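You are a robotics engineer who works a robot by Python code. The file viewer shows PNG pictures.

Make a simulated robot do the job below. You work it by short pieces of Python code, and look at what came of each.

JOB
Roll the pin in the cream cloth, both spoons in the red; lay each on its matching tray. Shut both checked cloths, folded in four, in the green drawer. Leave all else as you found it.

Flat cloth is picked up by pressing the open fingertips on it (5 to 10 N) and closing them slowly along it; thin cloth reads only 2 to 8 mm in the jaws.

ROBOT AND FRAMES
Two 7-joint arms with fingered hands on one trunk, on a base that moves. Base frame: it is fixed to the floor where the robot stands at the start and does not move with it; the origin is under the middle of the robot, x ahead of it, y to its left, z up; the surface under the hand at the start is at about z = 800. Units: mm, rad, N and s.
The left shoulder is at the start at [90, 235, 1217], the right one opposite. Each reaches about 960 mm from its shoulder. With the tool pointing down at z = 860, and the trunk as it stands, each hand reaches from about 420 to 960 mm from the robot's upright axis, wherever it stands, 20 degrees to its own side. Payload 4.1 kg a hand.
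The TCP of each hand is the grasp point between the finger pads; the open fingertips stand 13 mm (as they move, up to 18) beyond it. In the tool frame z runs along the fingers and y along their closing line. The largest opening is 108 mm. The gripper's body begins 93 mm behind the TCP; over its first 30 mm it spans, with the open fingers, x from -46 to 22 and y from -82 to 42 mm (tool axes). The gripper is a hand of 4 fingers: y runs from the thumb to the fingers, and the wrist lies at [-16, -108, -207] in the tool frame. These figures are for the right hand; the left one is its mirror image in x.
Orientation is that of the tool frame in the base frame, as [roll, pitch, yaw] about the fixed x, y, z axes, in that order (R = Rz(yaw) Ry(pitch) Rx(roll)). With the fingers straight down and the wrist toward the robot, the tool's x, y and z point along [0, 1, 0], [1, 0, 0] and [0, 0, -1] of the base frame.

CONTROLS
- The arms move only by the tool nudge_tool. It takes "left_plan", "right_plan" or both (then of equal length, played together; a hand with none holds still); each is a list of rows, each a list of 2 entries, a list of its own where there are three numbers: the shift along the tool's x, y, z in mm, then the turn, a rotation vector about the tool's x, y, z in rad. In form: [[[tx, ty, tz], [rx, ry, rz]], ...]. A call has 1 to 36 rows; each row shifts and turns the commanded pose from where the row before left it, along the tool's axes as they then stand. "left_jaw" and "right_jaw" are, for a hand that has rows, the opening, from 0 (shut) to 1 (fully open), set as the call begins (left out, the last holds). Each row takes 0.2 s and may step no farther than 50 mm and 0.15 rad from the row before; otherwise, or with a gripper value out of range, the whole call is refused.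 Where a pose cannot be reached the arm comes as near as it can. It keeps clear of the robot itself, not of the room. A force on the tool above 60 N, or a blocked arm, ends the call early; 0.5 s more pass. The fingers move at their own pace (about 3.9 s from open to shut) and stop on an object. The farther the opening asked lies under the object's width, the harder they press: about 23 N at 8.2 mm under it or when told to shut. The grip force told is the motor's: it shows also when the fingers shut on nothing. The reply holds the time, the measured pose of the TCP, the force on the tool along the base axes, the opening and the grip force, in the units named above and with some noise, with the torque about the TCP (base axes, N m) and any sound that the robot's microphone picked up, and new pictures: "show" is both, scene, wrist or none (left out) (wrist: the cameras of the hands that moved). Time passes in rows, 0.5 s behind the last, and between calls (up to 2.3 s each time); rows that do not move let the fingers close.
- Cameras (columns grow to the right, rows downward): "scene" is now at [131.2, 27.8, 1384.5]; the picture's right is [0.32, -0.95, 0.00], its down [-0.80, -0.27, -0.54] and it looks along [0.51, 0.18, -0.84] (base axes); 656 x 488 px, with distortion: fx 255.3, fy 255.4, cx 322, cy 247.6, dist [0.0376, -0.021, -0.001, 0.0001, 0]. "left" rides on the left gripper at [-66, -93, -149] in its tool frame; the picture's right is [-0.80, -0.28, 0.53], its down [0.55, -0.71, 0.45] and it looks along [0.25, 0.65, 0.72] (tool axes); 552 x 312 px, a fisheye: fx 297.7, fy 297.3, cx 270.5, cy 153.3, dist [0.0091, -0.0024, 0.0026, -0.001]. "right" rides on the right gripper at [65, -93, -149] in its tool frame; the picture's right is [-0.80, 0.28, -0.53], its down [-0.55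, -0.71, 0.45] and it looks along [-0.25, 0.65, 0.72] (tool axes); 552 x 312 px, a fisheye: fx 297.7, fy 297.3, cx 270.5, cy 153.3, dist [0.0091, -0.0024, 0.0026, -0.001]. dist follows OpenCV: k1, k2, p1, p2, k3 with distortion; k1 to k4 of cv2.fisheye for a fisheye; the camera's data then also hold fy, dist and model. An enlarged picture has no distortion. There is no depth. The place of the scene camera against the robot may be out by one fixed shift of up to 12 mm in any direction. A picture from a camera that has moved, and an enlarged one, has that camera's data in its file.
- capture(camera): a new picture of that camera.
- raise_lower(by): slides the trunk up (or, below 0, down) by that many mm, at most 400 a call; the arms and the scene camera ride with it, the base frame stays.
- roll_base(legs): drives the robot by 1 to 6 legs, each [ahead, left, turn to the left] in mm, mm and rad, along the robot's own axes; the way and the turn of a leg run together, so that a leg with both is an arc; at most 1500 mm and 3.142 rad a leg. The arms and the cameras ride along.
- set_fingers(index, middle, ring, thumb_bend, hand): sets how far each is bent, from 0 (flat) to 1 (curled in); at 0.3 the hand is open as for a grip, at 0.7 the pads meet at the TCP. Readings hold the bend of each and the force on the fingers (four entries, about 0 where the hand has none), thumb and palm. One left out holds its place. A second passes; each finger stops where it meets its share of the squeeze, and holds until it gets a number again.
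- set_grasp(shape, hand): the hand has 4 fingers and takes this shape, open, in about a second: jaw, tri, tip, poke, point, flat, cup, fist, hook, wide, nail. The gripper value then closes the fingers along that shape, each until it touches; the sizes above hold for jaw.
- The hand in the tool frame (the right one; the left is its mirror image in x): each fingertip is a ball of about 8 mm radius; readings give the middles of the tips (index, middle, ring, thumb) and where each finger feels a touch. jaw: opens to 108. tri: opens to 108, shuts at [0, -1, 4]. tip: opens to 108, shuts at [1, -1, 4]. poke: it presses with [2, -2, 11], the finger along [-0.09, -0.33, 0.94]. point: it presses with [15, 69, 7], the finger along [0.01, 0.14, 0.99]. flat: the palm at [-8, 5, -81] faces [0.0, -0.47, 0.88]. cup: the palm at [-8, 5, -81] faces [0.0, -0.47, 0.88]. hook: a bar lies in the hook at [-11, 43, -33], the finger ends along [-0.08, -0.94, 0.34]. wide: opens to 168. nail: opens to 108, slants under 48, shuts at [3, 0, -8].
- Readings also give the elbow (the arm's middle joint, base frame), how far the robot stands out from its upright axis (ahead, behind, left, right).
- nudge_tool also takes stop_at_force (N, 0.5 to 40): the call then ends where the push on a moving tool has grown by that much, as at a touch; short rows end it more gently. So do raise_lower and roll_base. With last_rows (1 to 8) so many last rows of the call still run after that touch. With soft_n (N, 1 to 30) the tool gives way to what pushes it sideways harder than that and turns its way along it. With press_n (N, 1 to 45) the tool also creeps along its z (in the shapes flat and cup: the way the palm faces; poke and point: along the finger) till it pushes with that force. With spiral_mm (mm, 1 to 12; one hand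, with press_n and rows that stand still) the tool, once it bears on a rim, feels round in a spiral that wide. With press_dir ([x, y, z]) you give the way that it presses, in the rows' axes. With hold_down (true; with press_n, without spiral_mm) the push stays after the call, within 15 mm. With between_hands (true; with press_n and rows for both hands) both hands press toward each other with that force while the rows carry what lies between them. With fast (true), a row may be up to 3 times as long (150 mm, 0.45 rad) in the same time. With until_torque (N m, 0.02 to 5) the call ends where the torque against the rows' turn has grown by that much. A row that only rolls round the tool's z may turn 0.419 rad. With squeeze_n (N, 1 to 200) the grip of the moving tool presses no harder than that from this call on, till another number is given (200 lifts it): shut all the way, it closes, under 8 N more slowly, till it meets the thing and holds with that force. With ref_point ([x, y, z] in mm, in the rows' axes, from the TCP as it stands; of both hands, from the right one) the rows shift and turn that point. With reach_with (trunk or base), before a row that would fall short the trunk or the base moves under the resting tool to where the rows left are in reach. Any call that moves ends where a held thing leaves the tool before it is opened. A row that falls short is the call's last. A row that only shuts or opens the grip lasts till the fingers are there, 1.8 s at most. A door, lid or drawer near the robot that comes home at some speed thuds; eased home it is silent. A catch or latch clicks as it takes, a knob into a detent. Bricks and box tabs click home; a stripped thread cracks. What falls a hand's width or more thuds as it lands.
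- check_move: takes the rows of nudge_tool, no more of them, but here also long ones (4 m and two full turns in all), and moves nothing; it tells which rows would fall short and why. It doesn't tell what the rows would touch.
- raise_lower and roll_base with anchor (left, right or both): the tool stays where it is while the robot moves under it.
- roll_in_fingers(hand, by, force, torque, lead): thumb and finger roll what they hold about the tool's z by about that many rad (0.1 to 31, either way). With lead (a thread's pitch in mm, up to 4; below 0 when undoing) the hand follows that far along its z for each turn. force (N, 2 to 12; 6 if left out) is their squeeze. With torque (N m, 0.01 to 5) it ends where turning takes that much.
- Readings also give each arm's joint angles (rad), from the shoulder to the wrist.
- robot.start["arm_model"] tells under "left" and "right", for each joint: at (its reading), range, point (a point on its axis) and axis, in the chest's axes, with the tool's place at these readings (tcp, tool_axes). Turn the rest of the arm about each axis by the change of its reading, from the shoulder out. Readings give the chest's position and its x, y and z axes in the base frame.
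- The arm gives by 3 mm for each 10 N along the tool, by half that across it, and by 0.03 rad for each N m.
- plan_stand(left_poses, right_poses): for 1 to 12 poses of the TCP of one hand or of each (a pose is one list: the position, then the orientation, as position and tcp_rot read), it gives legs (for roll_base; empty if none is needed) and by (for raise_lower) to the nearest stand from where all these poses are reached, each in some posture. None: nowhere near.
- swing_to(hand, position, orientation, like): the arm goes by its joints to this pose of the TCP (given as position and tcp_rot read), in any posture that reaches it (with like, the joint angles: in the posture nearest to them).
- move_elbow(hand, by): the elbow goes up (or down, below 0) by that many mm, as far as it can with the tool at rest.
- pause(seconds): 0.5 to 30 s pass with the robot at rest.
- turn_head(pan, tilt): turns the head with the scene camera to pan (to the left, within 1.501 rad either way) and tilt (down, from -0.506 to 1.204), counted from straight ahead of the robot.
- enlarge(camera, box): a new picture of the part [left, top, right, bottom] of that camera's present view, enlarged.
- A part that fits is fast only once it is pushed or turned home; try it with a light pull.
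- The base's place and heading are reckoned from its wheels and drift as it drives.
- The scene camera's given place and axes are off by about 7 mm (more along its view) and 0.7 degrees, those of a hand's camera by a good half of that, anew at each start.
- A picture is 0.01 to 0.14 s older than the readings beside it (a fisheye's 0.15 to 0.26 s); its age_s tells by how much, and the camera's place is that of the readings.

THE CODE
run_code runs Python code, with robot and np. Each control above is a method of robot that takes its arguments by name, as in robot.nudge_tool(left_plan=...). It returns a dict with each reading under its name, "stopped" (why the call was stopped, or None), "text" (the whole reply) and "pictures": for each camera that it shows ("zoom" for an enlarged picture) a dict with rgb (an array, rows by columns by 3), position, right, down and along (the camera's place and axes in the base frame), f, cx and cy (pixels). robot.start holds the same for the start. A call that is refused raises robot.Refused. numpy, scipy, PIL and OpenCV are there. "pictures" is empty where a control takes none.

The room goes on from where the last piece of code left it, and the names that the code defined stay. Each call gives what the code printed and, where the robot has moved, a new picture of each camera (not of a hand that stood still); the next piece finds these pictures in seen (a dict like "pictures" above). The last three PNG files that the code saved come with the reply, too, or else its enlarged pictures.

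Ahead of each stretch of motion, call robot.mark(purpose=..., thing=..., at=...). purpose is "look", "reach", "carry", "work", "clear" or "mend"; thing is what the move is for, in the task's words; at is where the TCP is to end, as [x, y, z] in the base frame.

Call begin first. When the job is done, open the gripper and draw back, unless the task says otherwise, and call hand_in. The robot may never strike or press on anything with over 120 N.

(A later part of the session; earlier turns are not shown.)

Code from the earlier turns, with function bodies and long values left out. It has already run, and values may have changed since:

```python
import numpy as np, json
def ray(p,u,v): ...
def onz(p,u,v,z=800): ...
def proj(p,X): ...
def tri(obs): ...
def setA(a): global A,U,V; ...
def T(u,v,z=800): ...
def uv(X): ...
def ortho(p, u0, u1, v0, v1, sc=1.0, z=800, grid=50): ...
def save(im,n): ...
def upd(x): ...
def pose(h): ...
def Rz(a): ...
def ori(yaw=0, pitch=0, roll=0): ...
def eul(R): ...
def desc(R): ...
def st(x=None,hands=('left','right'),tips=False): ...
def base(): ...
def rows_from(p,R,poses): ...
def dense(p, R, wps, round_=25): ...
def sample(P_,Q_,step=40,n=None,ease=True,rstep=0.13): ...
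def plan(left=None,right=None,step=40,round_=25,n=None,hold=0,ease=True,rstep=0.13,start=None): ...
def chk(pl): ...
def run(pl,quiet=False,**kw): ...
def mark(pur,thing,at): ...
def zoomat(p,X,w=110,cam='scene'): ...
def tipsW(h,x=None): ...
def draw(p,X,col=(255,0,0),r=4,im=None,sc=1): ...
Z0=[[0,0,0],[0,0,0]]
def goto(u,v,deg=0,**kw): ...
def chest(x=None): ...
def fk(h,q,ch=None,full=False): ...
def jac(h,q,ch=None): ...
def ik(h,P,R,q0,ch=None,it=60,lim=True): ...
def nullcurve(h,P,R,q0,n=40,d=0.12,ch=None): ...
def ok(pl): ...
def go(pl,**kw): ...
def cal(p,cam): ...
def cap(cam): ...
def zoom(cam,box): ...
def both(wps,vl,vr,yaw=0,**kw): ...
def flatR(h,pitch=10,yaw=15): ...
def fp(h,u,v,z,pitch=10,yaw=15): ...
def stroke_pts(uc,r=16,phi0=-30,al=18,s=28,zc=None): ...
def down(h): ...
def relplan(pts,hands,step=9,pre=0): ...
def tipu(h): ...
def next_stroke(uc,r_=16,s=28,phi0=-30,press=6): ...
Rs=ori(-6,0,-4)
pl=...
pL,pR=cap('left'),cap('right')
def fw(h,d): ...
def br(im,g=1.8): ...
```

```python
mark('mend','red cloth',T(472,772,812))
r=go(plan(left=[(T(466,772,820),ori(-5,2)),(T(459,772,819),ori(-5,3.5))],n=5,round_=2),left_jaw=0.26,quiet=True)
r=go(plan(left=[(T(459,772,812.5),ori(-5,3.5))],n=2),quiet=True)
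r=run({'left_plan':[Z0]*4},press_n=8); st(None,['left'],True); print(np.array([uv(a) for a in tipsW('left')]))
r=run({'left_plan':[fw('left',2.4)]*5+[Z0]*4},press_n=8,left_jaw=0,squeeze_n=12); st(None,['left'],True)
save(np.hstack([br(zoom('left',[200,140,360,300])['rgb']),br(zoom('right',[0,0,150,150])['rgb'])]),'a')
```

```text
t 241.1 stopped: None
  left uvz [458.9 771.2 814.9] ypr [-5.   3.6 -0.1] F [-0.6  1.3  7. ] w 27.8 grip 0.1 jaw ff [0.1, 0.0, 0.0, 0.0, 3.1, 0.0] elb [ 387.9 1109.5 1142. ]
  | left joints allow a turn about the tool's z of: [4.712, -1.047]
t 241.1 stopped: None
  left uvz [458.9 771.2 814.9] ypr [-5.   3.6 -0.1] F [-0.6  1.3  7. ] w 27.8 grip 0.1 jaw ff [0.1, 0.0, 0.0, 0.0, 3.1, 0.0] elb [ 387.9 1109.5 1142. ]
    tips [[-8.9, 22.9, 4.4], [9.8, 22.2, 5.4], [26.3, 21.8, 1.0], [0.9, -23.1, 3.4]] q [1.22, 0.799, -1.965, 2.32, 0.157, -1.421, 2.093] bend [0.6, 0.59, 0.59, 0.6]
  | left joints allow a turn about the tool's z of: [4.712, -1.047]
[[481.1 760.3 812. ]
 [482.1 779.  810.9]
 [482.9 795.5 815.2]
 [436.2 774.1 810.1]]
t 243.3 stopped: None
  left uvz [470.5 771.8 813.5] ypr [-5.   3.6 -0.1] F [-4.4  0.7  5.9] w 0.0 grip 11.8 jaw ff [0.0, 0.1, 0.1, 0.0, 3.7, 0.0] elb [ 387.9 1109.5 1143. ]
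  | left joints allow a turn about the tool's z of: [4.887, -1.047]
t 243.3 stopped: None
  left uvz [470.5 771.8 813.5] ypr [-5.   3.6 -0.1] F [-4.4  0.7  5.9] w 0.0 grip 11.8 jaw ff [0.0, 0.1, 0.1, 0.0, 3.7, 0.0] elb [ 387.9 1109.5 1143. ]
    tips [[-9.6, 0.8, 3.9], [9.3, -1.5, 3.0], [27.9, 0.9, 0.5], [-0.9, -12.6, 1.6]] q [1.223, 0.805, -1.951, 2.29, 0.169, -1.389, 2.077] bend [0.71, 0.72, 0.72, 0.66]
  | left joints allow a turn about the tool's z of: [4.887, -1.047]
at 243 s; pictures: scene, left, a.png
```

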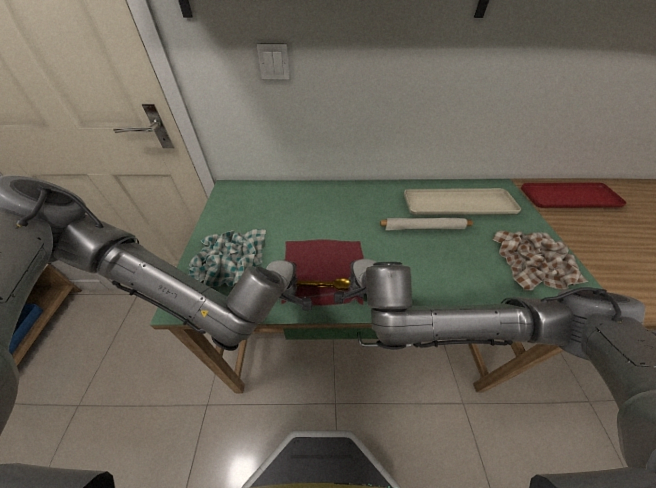

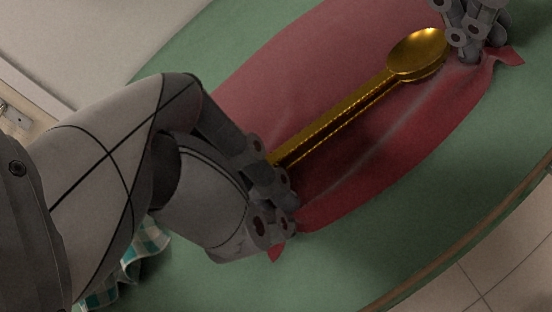

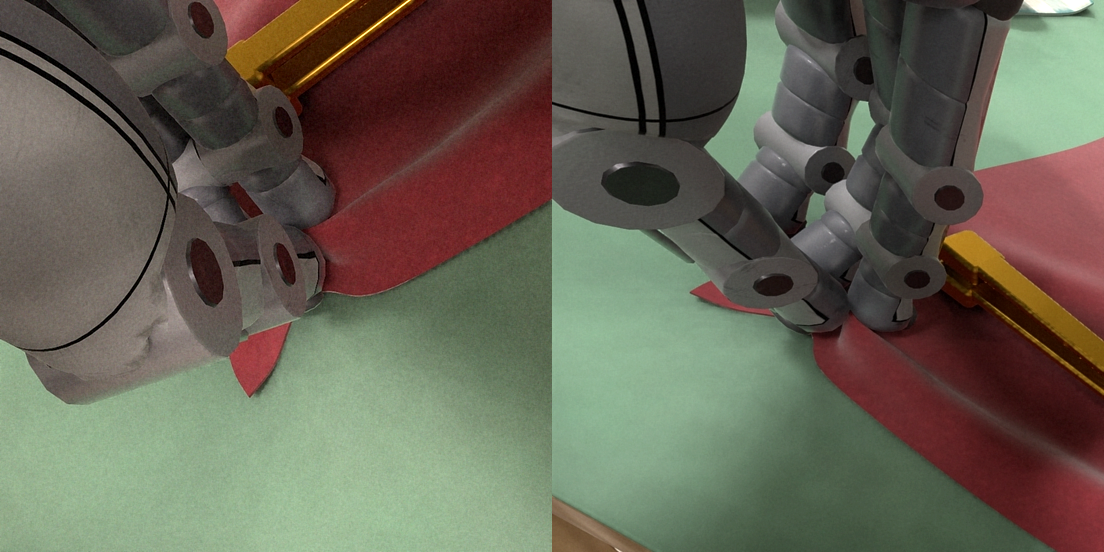

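```python
mark('work','red cloth',T(540,772,825))
r=go(plan(left=[(T(474,772,830),ori(-5,0))],right=[(T(474,593,830),ori(5,0))],step=8))
save(np.vstack([np.hstack([br(zoom('left',[200,140,360,300])['rgb']),br(zoom('right',[180,130,340,290])['rgb'])]),np.hstack([br(zoom('right',[0,0,150,150])['rgb']),br(zoom('left',[402,0,552,150])['rgb'])])]),'a')
```

```text
t 244.7 stopped: None
  left uvz [474.9 772.1 827.6] ypr [-5.   0.3  0. ] F [-0.7  0.4 -1. ] w 0.0 grip 12.1 jaw ff [0.0, 0.0, 0.1, 0.1, 0.1, 0.0] elb [ 390.2 1111.6 1162. ]
  right uvz [474.9 592.6 828.8] ypr [5.2 0.2 0. ] F [0.3 0.9 0.1] w 0.0 grip 3.2 jaw ff [0.1, 0.0, 0.0, 0.1, 0.0, 0.0] elb [ 306.1  233.6 1008. ]
  | left joints allow a turn about the tool's z of: [5.061, -1.222]
  | right joints allow a turn about the tool's z of: [0.524, -1.396]
at 245 s; pictures: scene, right, left, a.png
```

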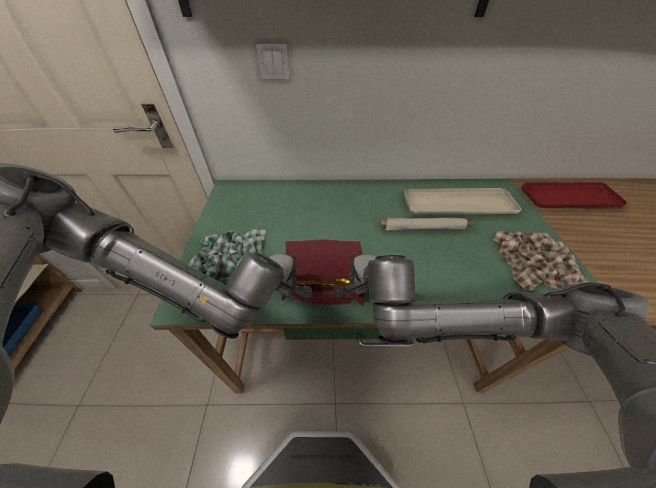

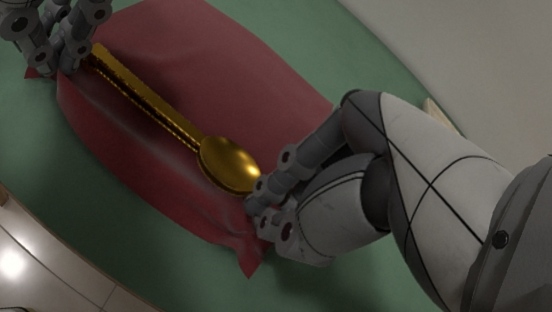

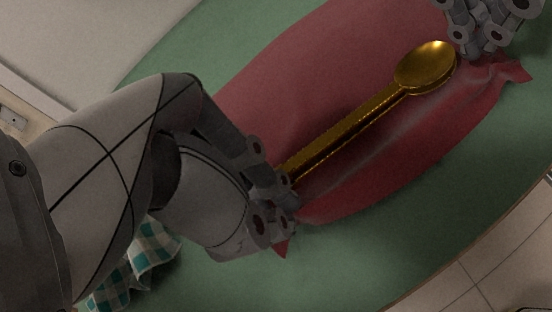

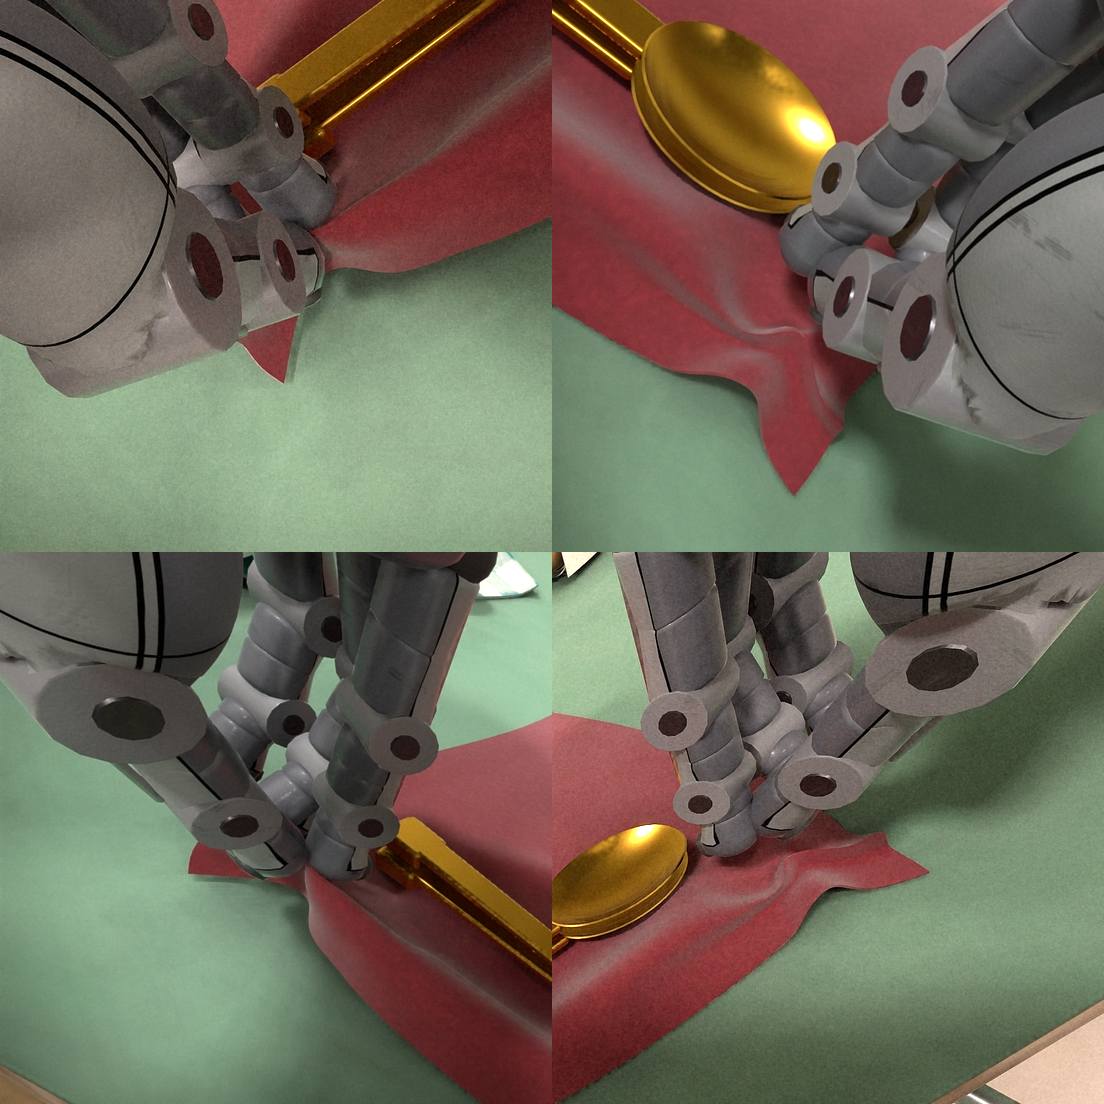

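```python
pL,pR=cap('left'),cap('right')
save(br(np.hstack([ortho(pL,400,560,530,700,3.2,z=802,grid=20),ortho(pR,400,560,530,700,3.2,z=802,grid=20)]),1.4),'a')
```

```text
at 245 s; pictures: a.png
```

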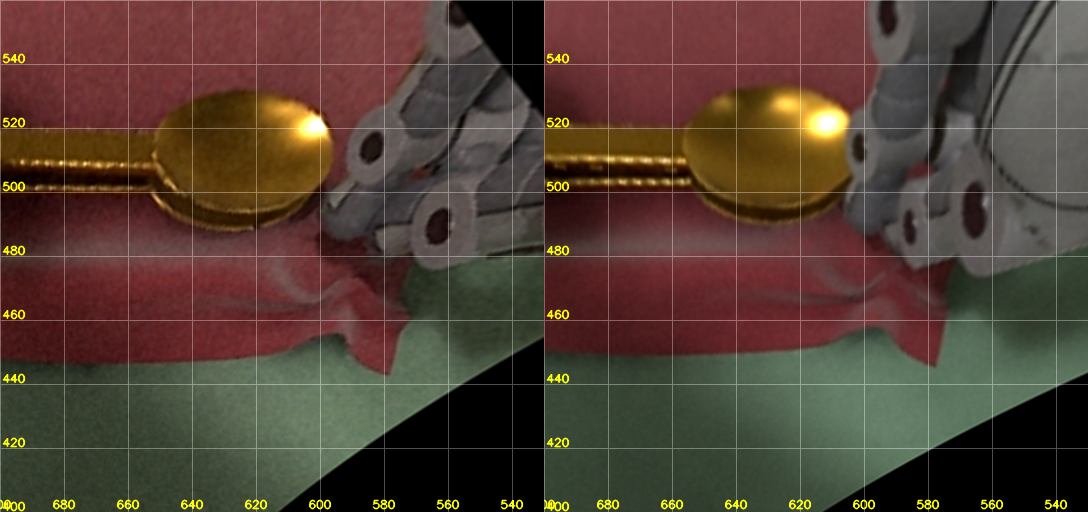

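```python
mark('mend','red cloth',T(475,591,813))
r=go(plan(right=[(T(465,591,824),ori(5,3))],n=5),right_jaw=0.26,quiet=True)
r=go(plan(right=[(T(465,591,812.5),ori(5,3))],n=3),quiet=True)
r=run({'right_plan':[Z0]*4},press_n=8); st(None,['right'],True)
r=run({'right_plan':[fw('right',2.0)]*5+[Z0]*4},press_n=8,right_jaw=0,squeeze_n=12); st(None,['right'],True)
r=go(plan(right=[(T(476,591,828),ori(5,0))],step=8))
save(np.hstack([br(zoom('right',[180,130,340,290])['rgb']),br(zoom('left',[402,0,552,150])['rgb'])]),'a')
```

```text
t 250.0 stopped: None
  right uvz [464.7 591.  814. ] ypr [4.8 3.1 0.3] F [-0.3 -0.3  9.6] w 28.9 grip 0.0 jaw ff [0.0, 0.0, 0.1, 0.0, 10.2, 0.0] elb [289.9 230.5 992. ]
  | right joints allow a turn about the tool's z of: [0.524, -1.745]
t 250.0 stopped: None
  right uvz [464.7 591.  814. ] ypr [4.8 3.1 0.3] F [-0.3 -0.3  9.6] w 28.9 grip 0.0 jaw ff [0.0, 0.0, 0.1, 0.0, 10.2, 0.0] elb [289.9 230.5 992. ]
    tips [[9.5, 21.6, 4.4], [-8.8, 21.3, 4.8], [-27.8, 21.9, 0.1], [-1.0, -21.0, 2.6]] q [0.684, 0.757, -1.365, 2.292, 0.091, -1.555, 1.543] bend [0.6, 0.6, 0.6, 0.59]
  | right joints allow a turn about the tool's z of: [0.524, -1.745]
t 252.5 stopped: None
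  right uvz [473.8 590.7 814.6] ypr [4.8 3.2 0.3] F [-2.9  0.5  6. ] w 0.0 grip 11.8 jaw ff [0.0, 0.0, 0.1, 0.0, 5.3, 0.1] elb [293.  230.8 995. ]
  | right joints allow a turn about the tool's z of: [0.524, -1.745]
t 252.5 stopped: None
  right uvz [473.8 590.7 814.6] ypr [4.8 3.2 0.3] F [-2.9  0.5  6. ] w 0.0 grip 11.8 jaw ff [0.0, 0.0, 0.1, 0.0, 5.3, 0.1] elb [293.  230.8 995. ]
    tips [[9.1, 1.4, 4.1], [-9.8, 1.7, 4.1], [-27.9, -0.8, 0.1], [0.8, -10.3, 4.9]] q [0.693, 0.757, -1.353, 2.274, 0.105, -1.539, 1.534] bend [0.71, 0.71, 0.72, 0.7]
  | right joints allow a turn about the tool's z of: [0.524, -1.745]
t 254.1 stopped: None
  right uvz [476.7 590.9 825.8] ypr [ 4.8 -0.1 -0.3] F [-0.   0.3 -0.4] w 0.0 grip 11.9 jaw ff [0.0, 0.0, 0.0, 0.1, 0.0, 0.0] elb [ 304.4  235.  1004. ]
  | right joints allow a turn about the tool's z of: [0.524, -1.396]
at 254 s; pictures: scene, a.png
```

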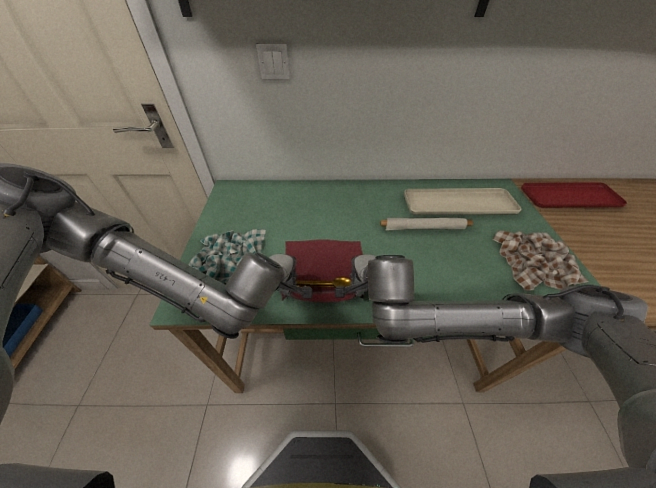

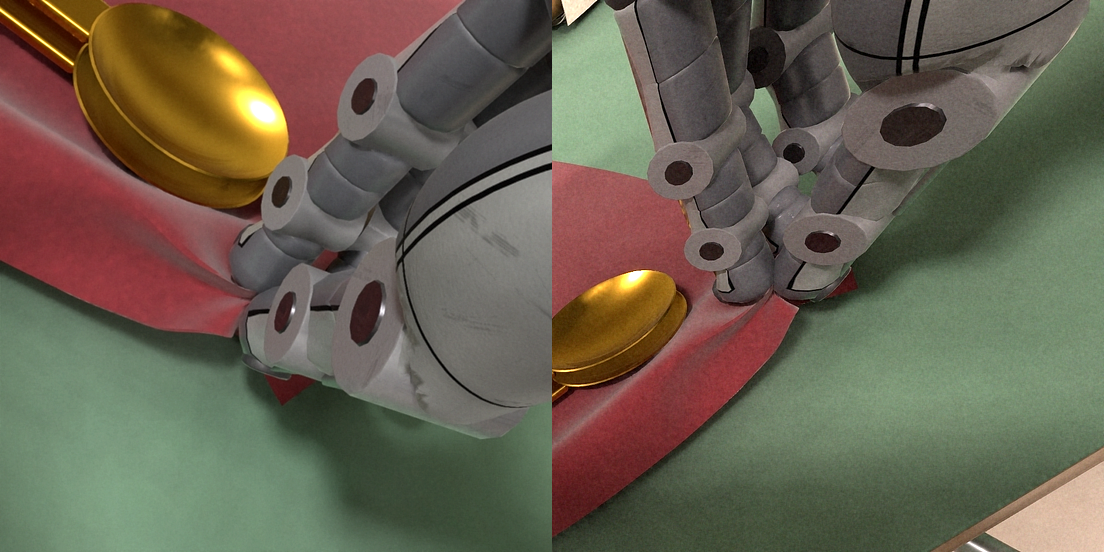

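```python
mark('work','red cloth',T(572,772,820))
r=go(both([(490,839,-4),(515,845,-10),(538,843,-16)],772,591,yaw=5,step=9,round_=10))
zs=zoom('scene',[260,225,390,322])
save(np.hstack([br(zoom('left',[230,0,552,312])['rgb'],1.4),br(zoom('right',[0,0,322,312])['rgb'],1.4)]),'a'); save(zs['rgb'],'b')
```

```text
t 256.4 stopped: None
  left uvz [537.3 771.8 843.5] ypr [ -5.2 -16.3  -0.1] F [-0.8  0.2  0.6] w 0.0 grip 12.1 jaw ff [0.0, 0.0, 0.1, 0.0, 0.0, 0.1] elb [ 407.5 1091.  1223. ]
  right uvz [538.  591.4 843.2] ypr [  5.3 -15.9   0.2] F [-1.5  0.8 -0.4] w 0.0 grip 12.0 jaw ff [0.0, 0.0, 0.0, 0.0, 0.0, 0.0] elb [ 352.8  256.4 1051. ]
  | left joints allow a turn about the tool's z of: [0.873, -0.873]
  | right joints allow a turn about the tool's z of: [0.698, -4.014]
at 256 s; pictures: scene, right, left, a.png, b.png
```

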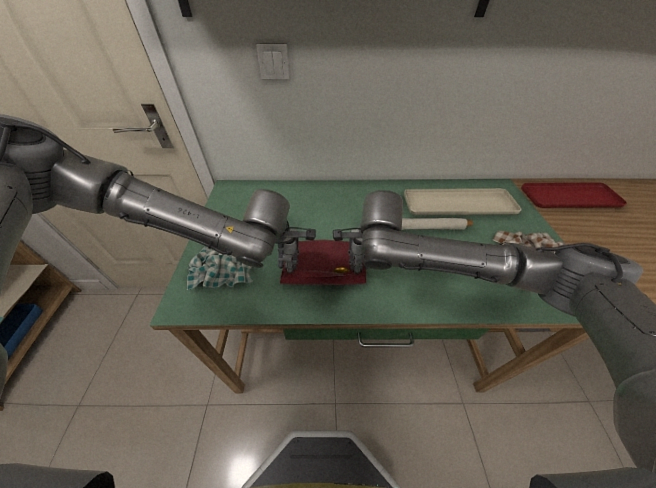

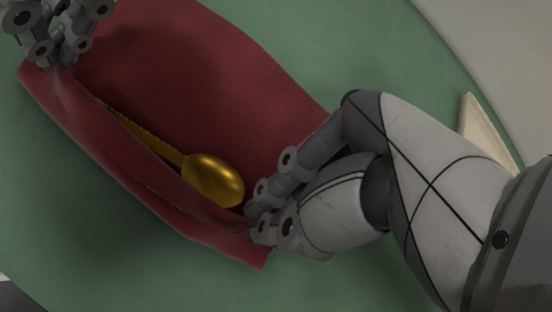

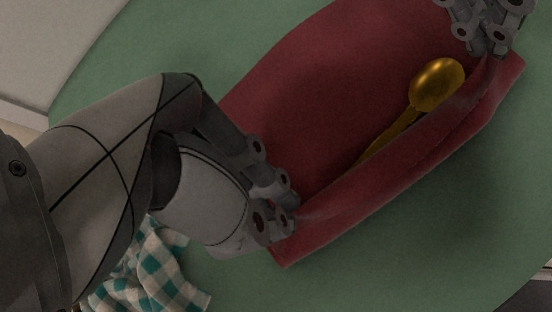

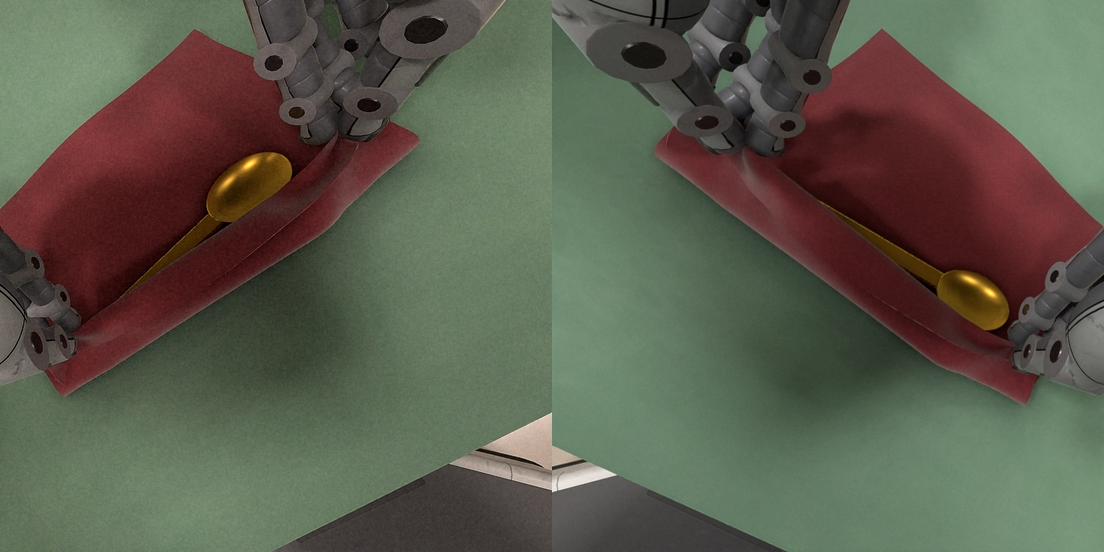

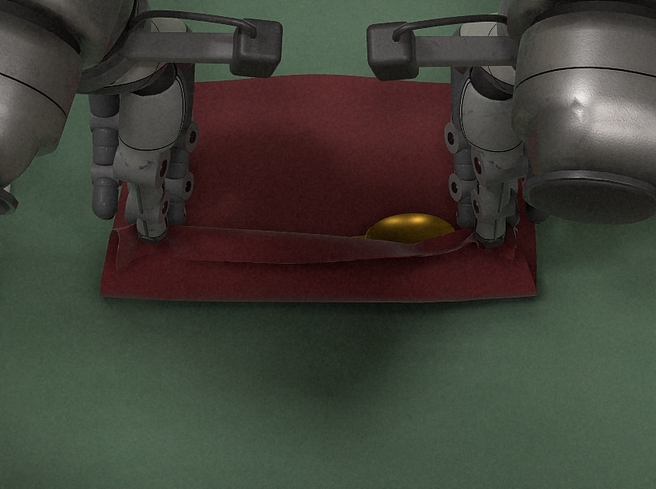

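```python
pL,pR=cap('left'),cap('right')
print('bowl',uv(tri([(pL,436,84),(pR,213,180)])[0]),'rear',uv(onz(zs,110,297,806)),uv(onz(zs,410,302,808)),uv(onz(zs,530,296,806)),'far',uv(onz(zs,310,74,801)))
save(br(np.hstack([ortho(pL,460,700,540,830,1.9,z=806),ortho(pR,460,700,540,830,1.9,z=806)]),1.4),'a')
```

```text
bowl [547.9 630.3 805.8] rear [505.8 795.1 806. ] [502.  632.5 808. ] [507.3 566.9 806. ] far [675.8 687.4 801. ]
at 256 s; pictures: a.png
```

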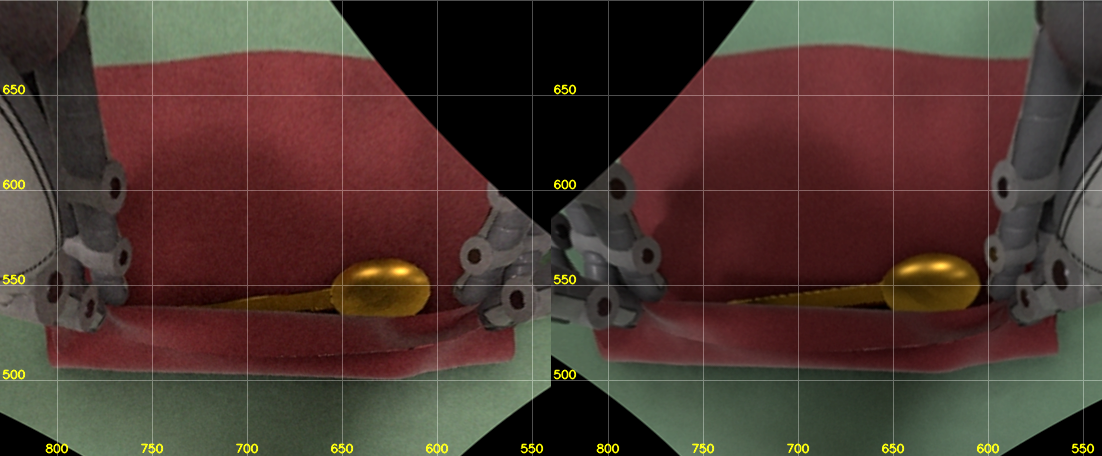

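```python
r=go(both([(562,840,-21),(586,829,-25)],772,591,yaw=5,step=8,round_=10))
zs=zoom('scene',[260,215,390,312])
save(np.hstack([br(zoom('left',[230,0,552,312])['rgb'],1.4),br(zoom('right',[0,0,322,312])['rgb'],1.4)]),'a'); save(br(zs['rgb'],1.4),'b')
```

```text
t 258.4 stopped: None
  left uvz [586.1 772.4 828.1] ypr [ -4.6 -24.8   0.5] F [-2.   1.   1.9] w 0.0 grip 11.9 jaw ff [0.1, 0.0, 0.1, 0.0, 0.0, 0.0] elb [ 423.9 1053.4 1226. ]
  right uvz [586.3 591.  828.8] ypr [  4.7 -24.7  -0.1] F [-2.2  1.9  0.7] w 0.0 grip 12.0 jaw ff [0.0, 0.1, 0.1, 0.1, 0.1, 0.0] elb [ 378.   290.1 1063. ]
  | left joints allow a turn about the tool's z of: [2.094, -0.698]
  | right joints allow a turn about the tool's z of: [0.524, -2.094]
at 258 s; pictures: scene, right, left, a.png, b.png
```

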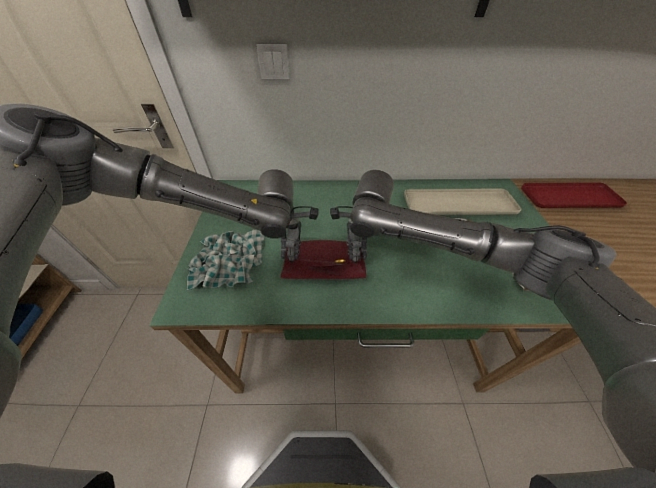

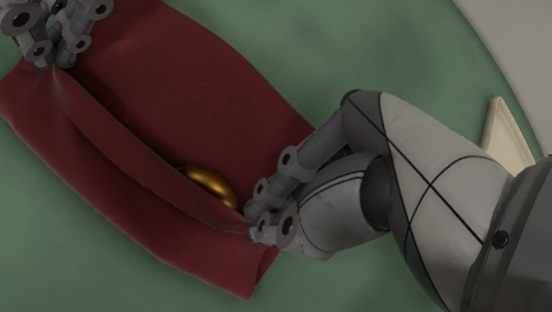

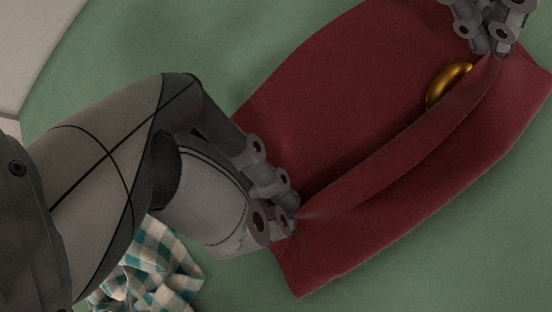

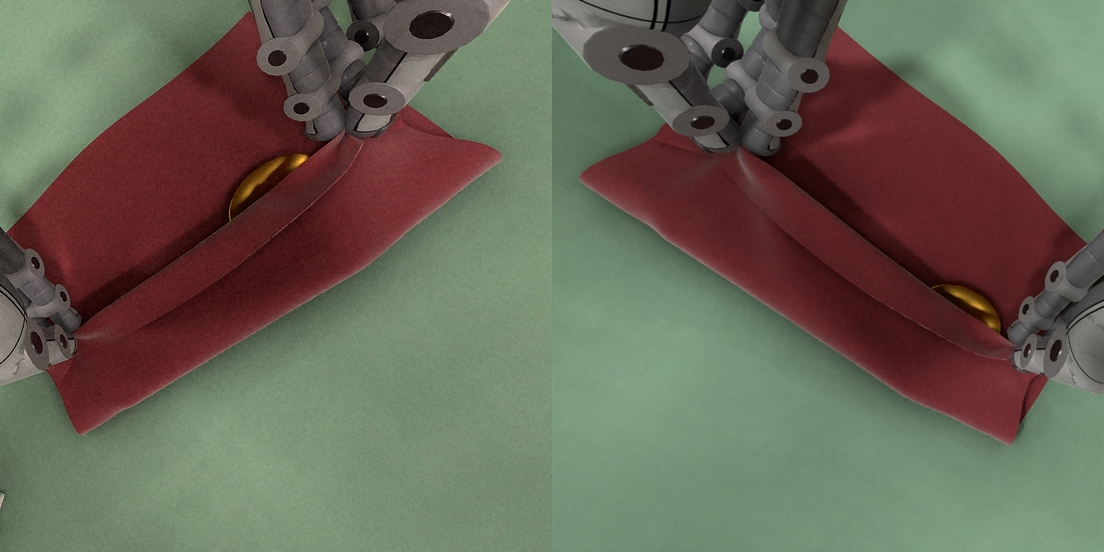

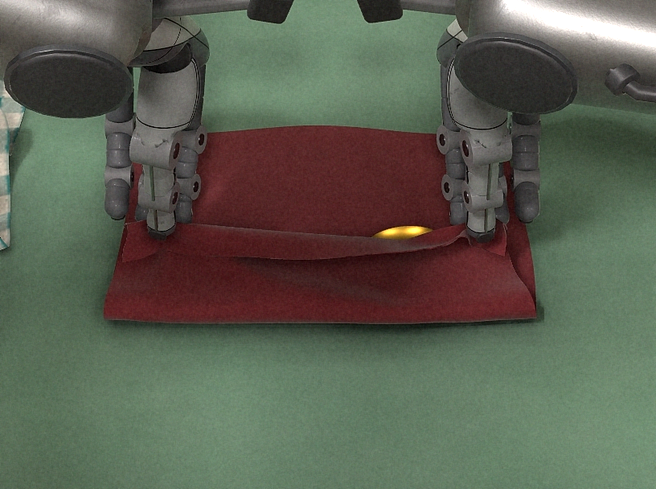

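```python
mark('mend','both spoons in the red cloth',T(535,772,890))
r=go(both([(572,858,-25),(545,880,-25),(530,886,-25)],772,591,yaw=5,step=12,round_=12))
zs=zoom('scene',[260,215,390,312])
save(np.hstack([br(zoom('left',[230,0,552,312])['rgb'],1.4),br(zoom('right',[0,0,322,312])['rgb'],1.4)]),'a'); save(br(zs['rgb'],1.4),'b')
```

```text
t 260.6 stopped: None
  left uvz [531.  771.9 885.8] ypr [ -4.8 -25.1  -0.1] F [1.1 0.1 0.6] w 0.0 grip 12.1 jaw ff [0.0, 0.0, 0.0, 0.0, 0.0, 0.0] elb [ 409.9 1081.1 1268. ]
  right uvz [530.4 590.3 885.8] ypr [  5.2 -25.2   0. ] F [-0.3  2.3 -0.1] w 0.0 grip 12.1 jaw ff [0.1, 0.0, 0.0, 0.0, 0.0, 0.0] elb [ 373.6  263.8 1083. ]
  | left joints allow a turn about the tool's z of: [3.665, -0.698]
  | right joints allow a turn about the tool's z of: [0.698, -3.665]
at 262 s; pictures: scene, right, left, a.png, b.png
```

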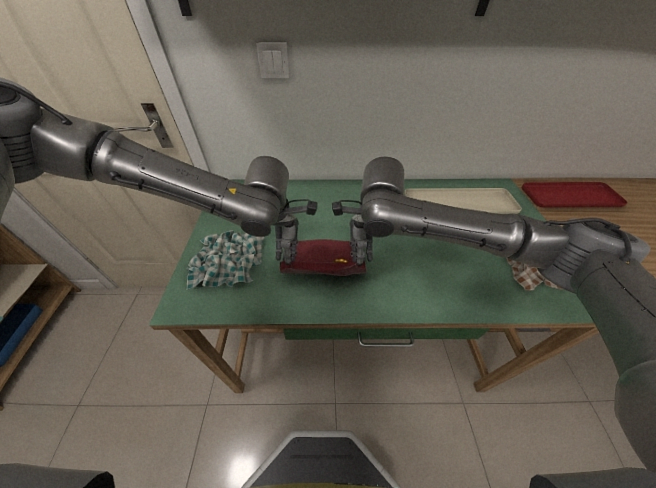

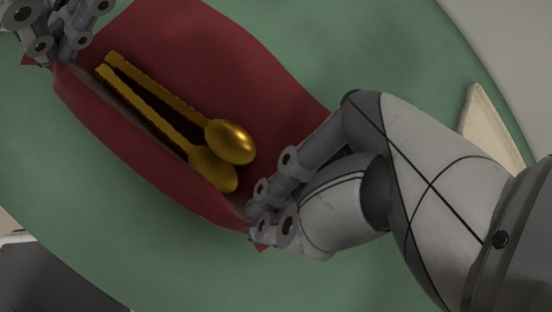

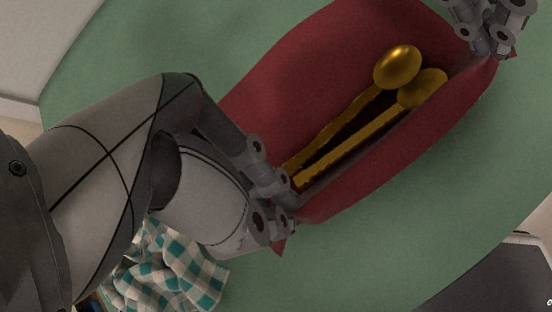

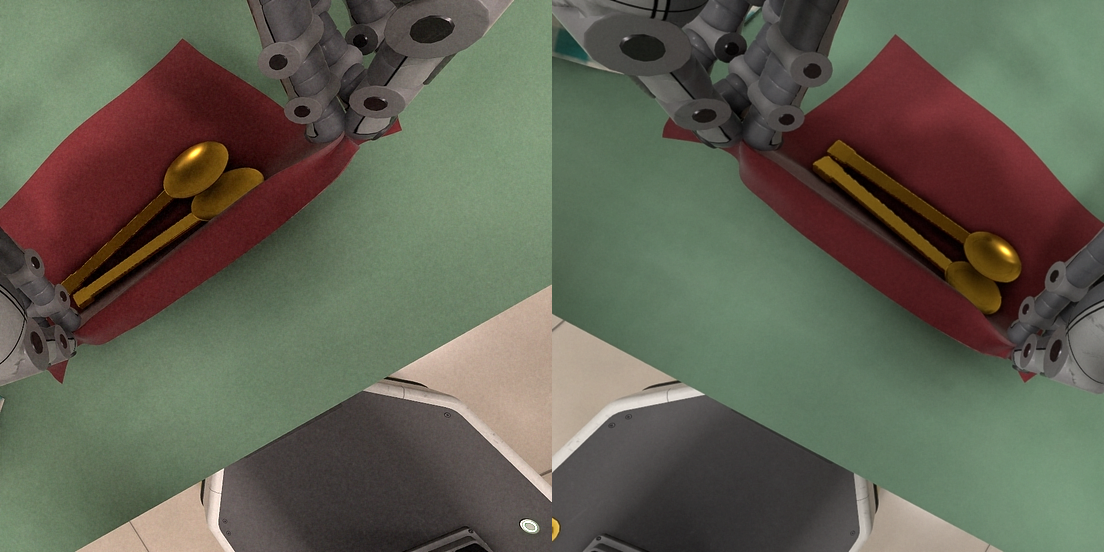

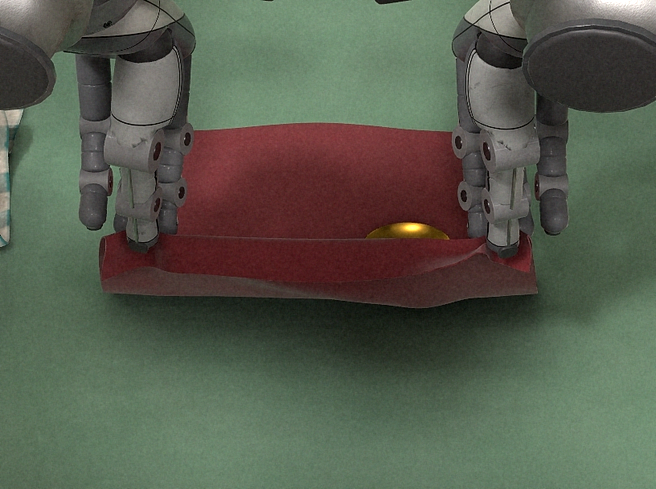

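```python
zl=zoom('left',[340,25,470,140]); zr=zoom('right',[150,95,280,210])
save(np.hstack([br(zl['rgb'],1.5),br(zr['rgb'],1.5)]),'a')
pL,pR=cap('left'),cap('right')
print('A',uv(tri([(pL,397,66),(pR,231,141)])[0]),'B',uv(tri([(pL,422,88),(pR,213,169)])[0]))
save(br(np.hstack([ortho(pL,460,700,540,830,1.9,z=807),ortho(pR,460,700,540,830,1.9,z=807)]),1.4),'b')
```

```text
A [578.  631.1 800.7] B [547.1 629.  804.8]
at 263 s; pictures: a.png, b.png
```

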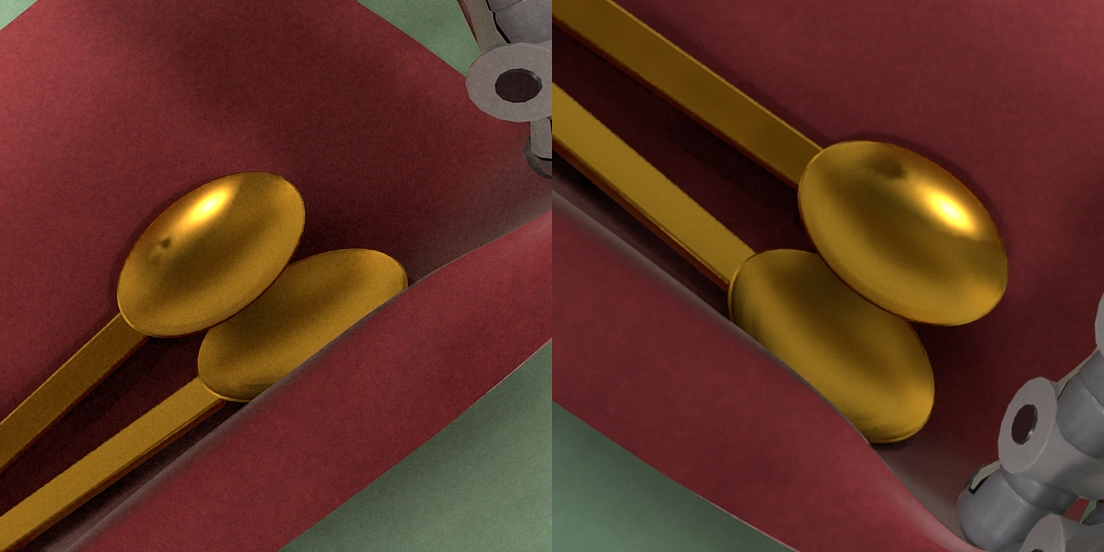

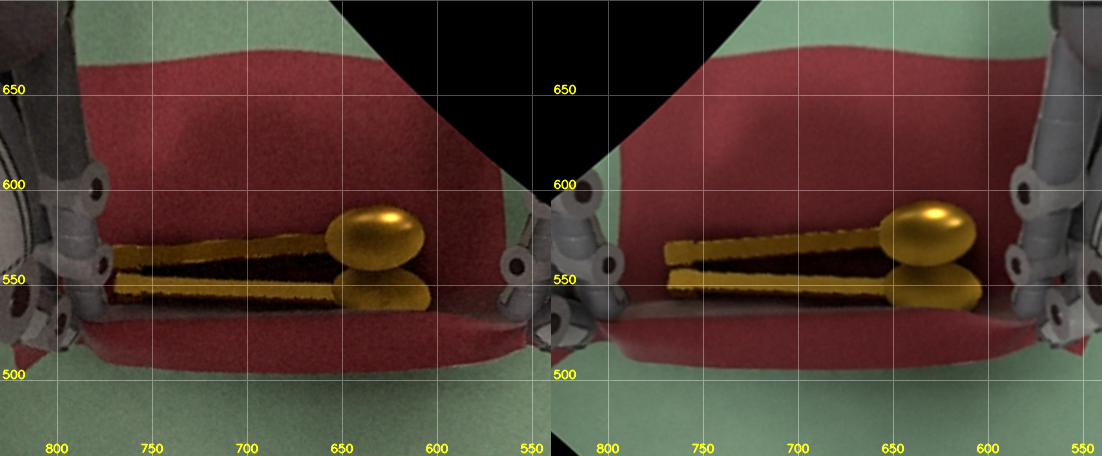

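```python
r=go(both([(556,912,-25)],772,591,yaw=5,step=5))
pL,pR=cap('left'),cap('right')
save(br(np.hstack([ortho(pL,460,700,540,830,1.9,z=807),ortho(pR,460,700,540,830,1.9,z=807)]),1.4),'b')
```

```text
t 264.9 stopped: None
  left uvz [555.2 772.2 912.7] ypr [ -5.3 -25.2  -0.1] F [-2.1 -0.1  0. ] w 0.0 grip 12.3 jaw ff [0.0, 0.1, 0.0, 0.1, 0.0, 0.0] elb [ 409.4 1077.5 1283. ]
  right uvz [555.9 591.2 911.8] ypr [  4.7 -24.9  -0.1] F [-1.7  0.6 -0.9] w 0.0 grip 12.2 jaw ff [0.0, 0.1, 0.0, 0.0, 0.1, 0.0] elb [ 385.1  272.5 1100. ]
  | left joints allow a turn about the tool's z of: [2.618, -0.698]
  | right joints allow a turn about the tool's z of: [0.698, -2.618]
at 265 s; pictures: scene, right, left, b.png
```

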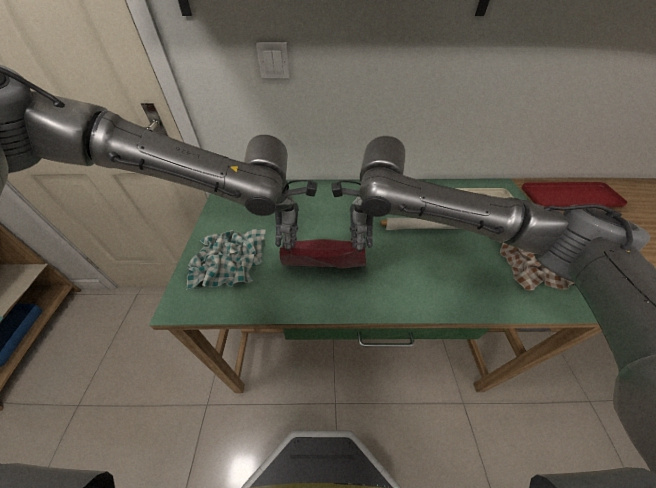

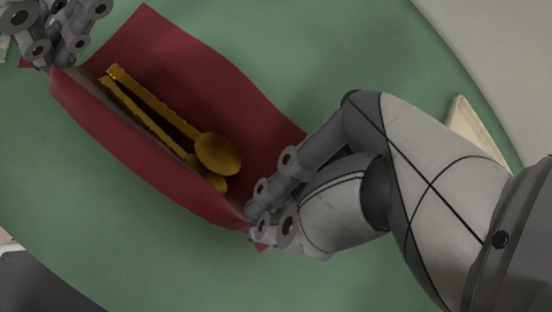

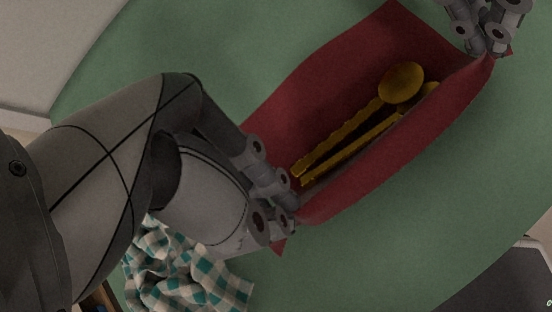

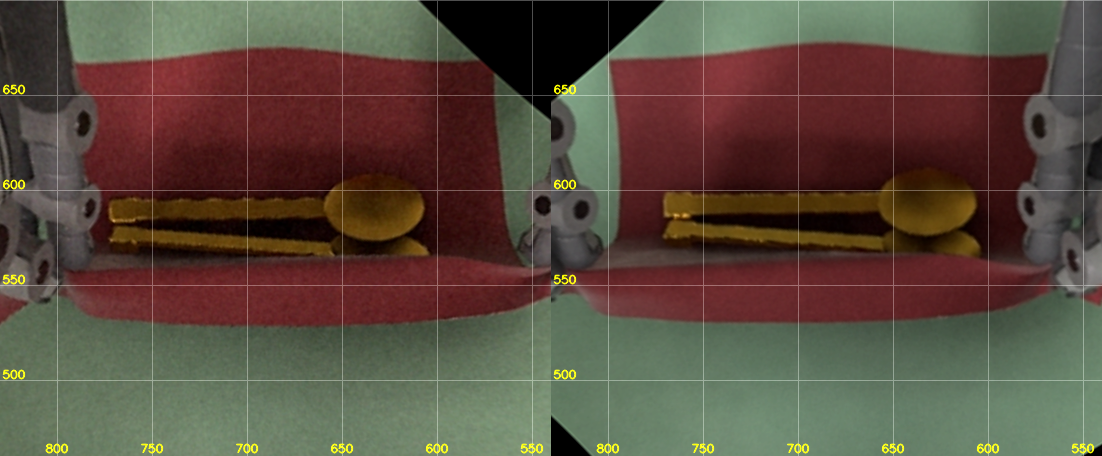

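```python
r=go(both([(566,921,-25)],772,591,yaw=5,step=5),quiet=True)
pL,pR=cap('left'),cap('right'); im1=br(ortho(pR,460,700,540,830,1.9,z=807),1.4)
r=go(both([(535,912,-20),(495,880,-12),(468,840,-5),(460,817,0)],772,591,yaw=5,step=16,round_=14),quiet=True)
mark('clear','red cloth',T(470,772,850))
r=go(both([(458,819,0)],772,591,yaw=5,n=3,hold=1),left_jaw=0.2,right_jaw=0.2,squeeze_n=200,quiet=True)
r=go(plan(left=[(T(460,772,850),ori(-5)),(T(575,790,860),ori(-10))],right=[(T(460,591,850),ori(5)),(T(575,615,858),ori(5))],step=24),right_jaw=0.7,left_jaw=0.4)
pL,pR=cap('left'),cap('right')
save(np.hstack([im1,br(ortho(pL,460,700,540,830,1.9,z=807),1.4)]),'b'); save(np.hstack([br(zoom('left',[300,30,552,282])['rgb'],1.5),br(zoom('right',[80,100,292,312])['rgb'],1.5)]),'a')
```

```text
t 271.8 stopped: None
  left uvz [575.4 789.7 860.3] ypr [-10.5   0.1  -0.2] F [-1.8 -0.6  2.3] w 41.5 grip 0.0 jaw ff [0.1, 0.0, 0.0, 0.0, 0.1, 0.0] elb [ 390.5 1120.6 1222. ]
  right uvz [575.  615.6 858.7] ypr [ 4.9 -0.2 -0.2] F [-2.2  1.4  0.1] w 74.9 grip 0.0 jaw ff [0.0, 0.0, 0.1, 0.0, 0.0, 0.1] elb [ 356.8  269.3 1043. ]
  | left joints allow a turn about the tool's z of: [6.283, -1.047]
  | right joints allow a turn about the tool's z of: [1.047, -4.189]
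at 272 s; pictures: scene, right, left, b.png, a.png
```

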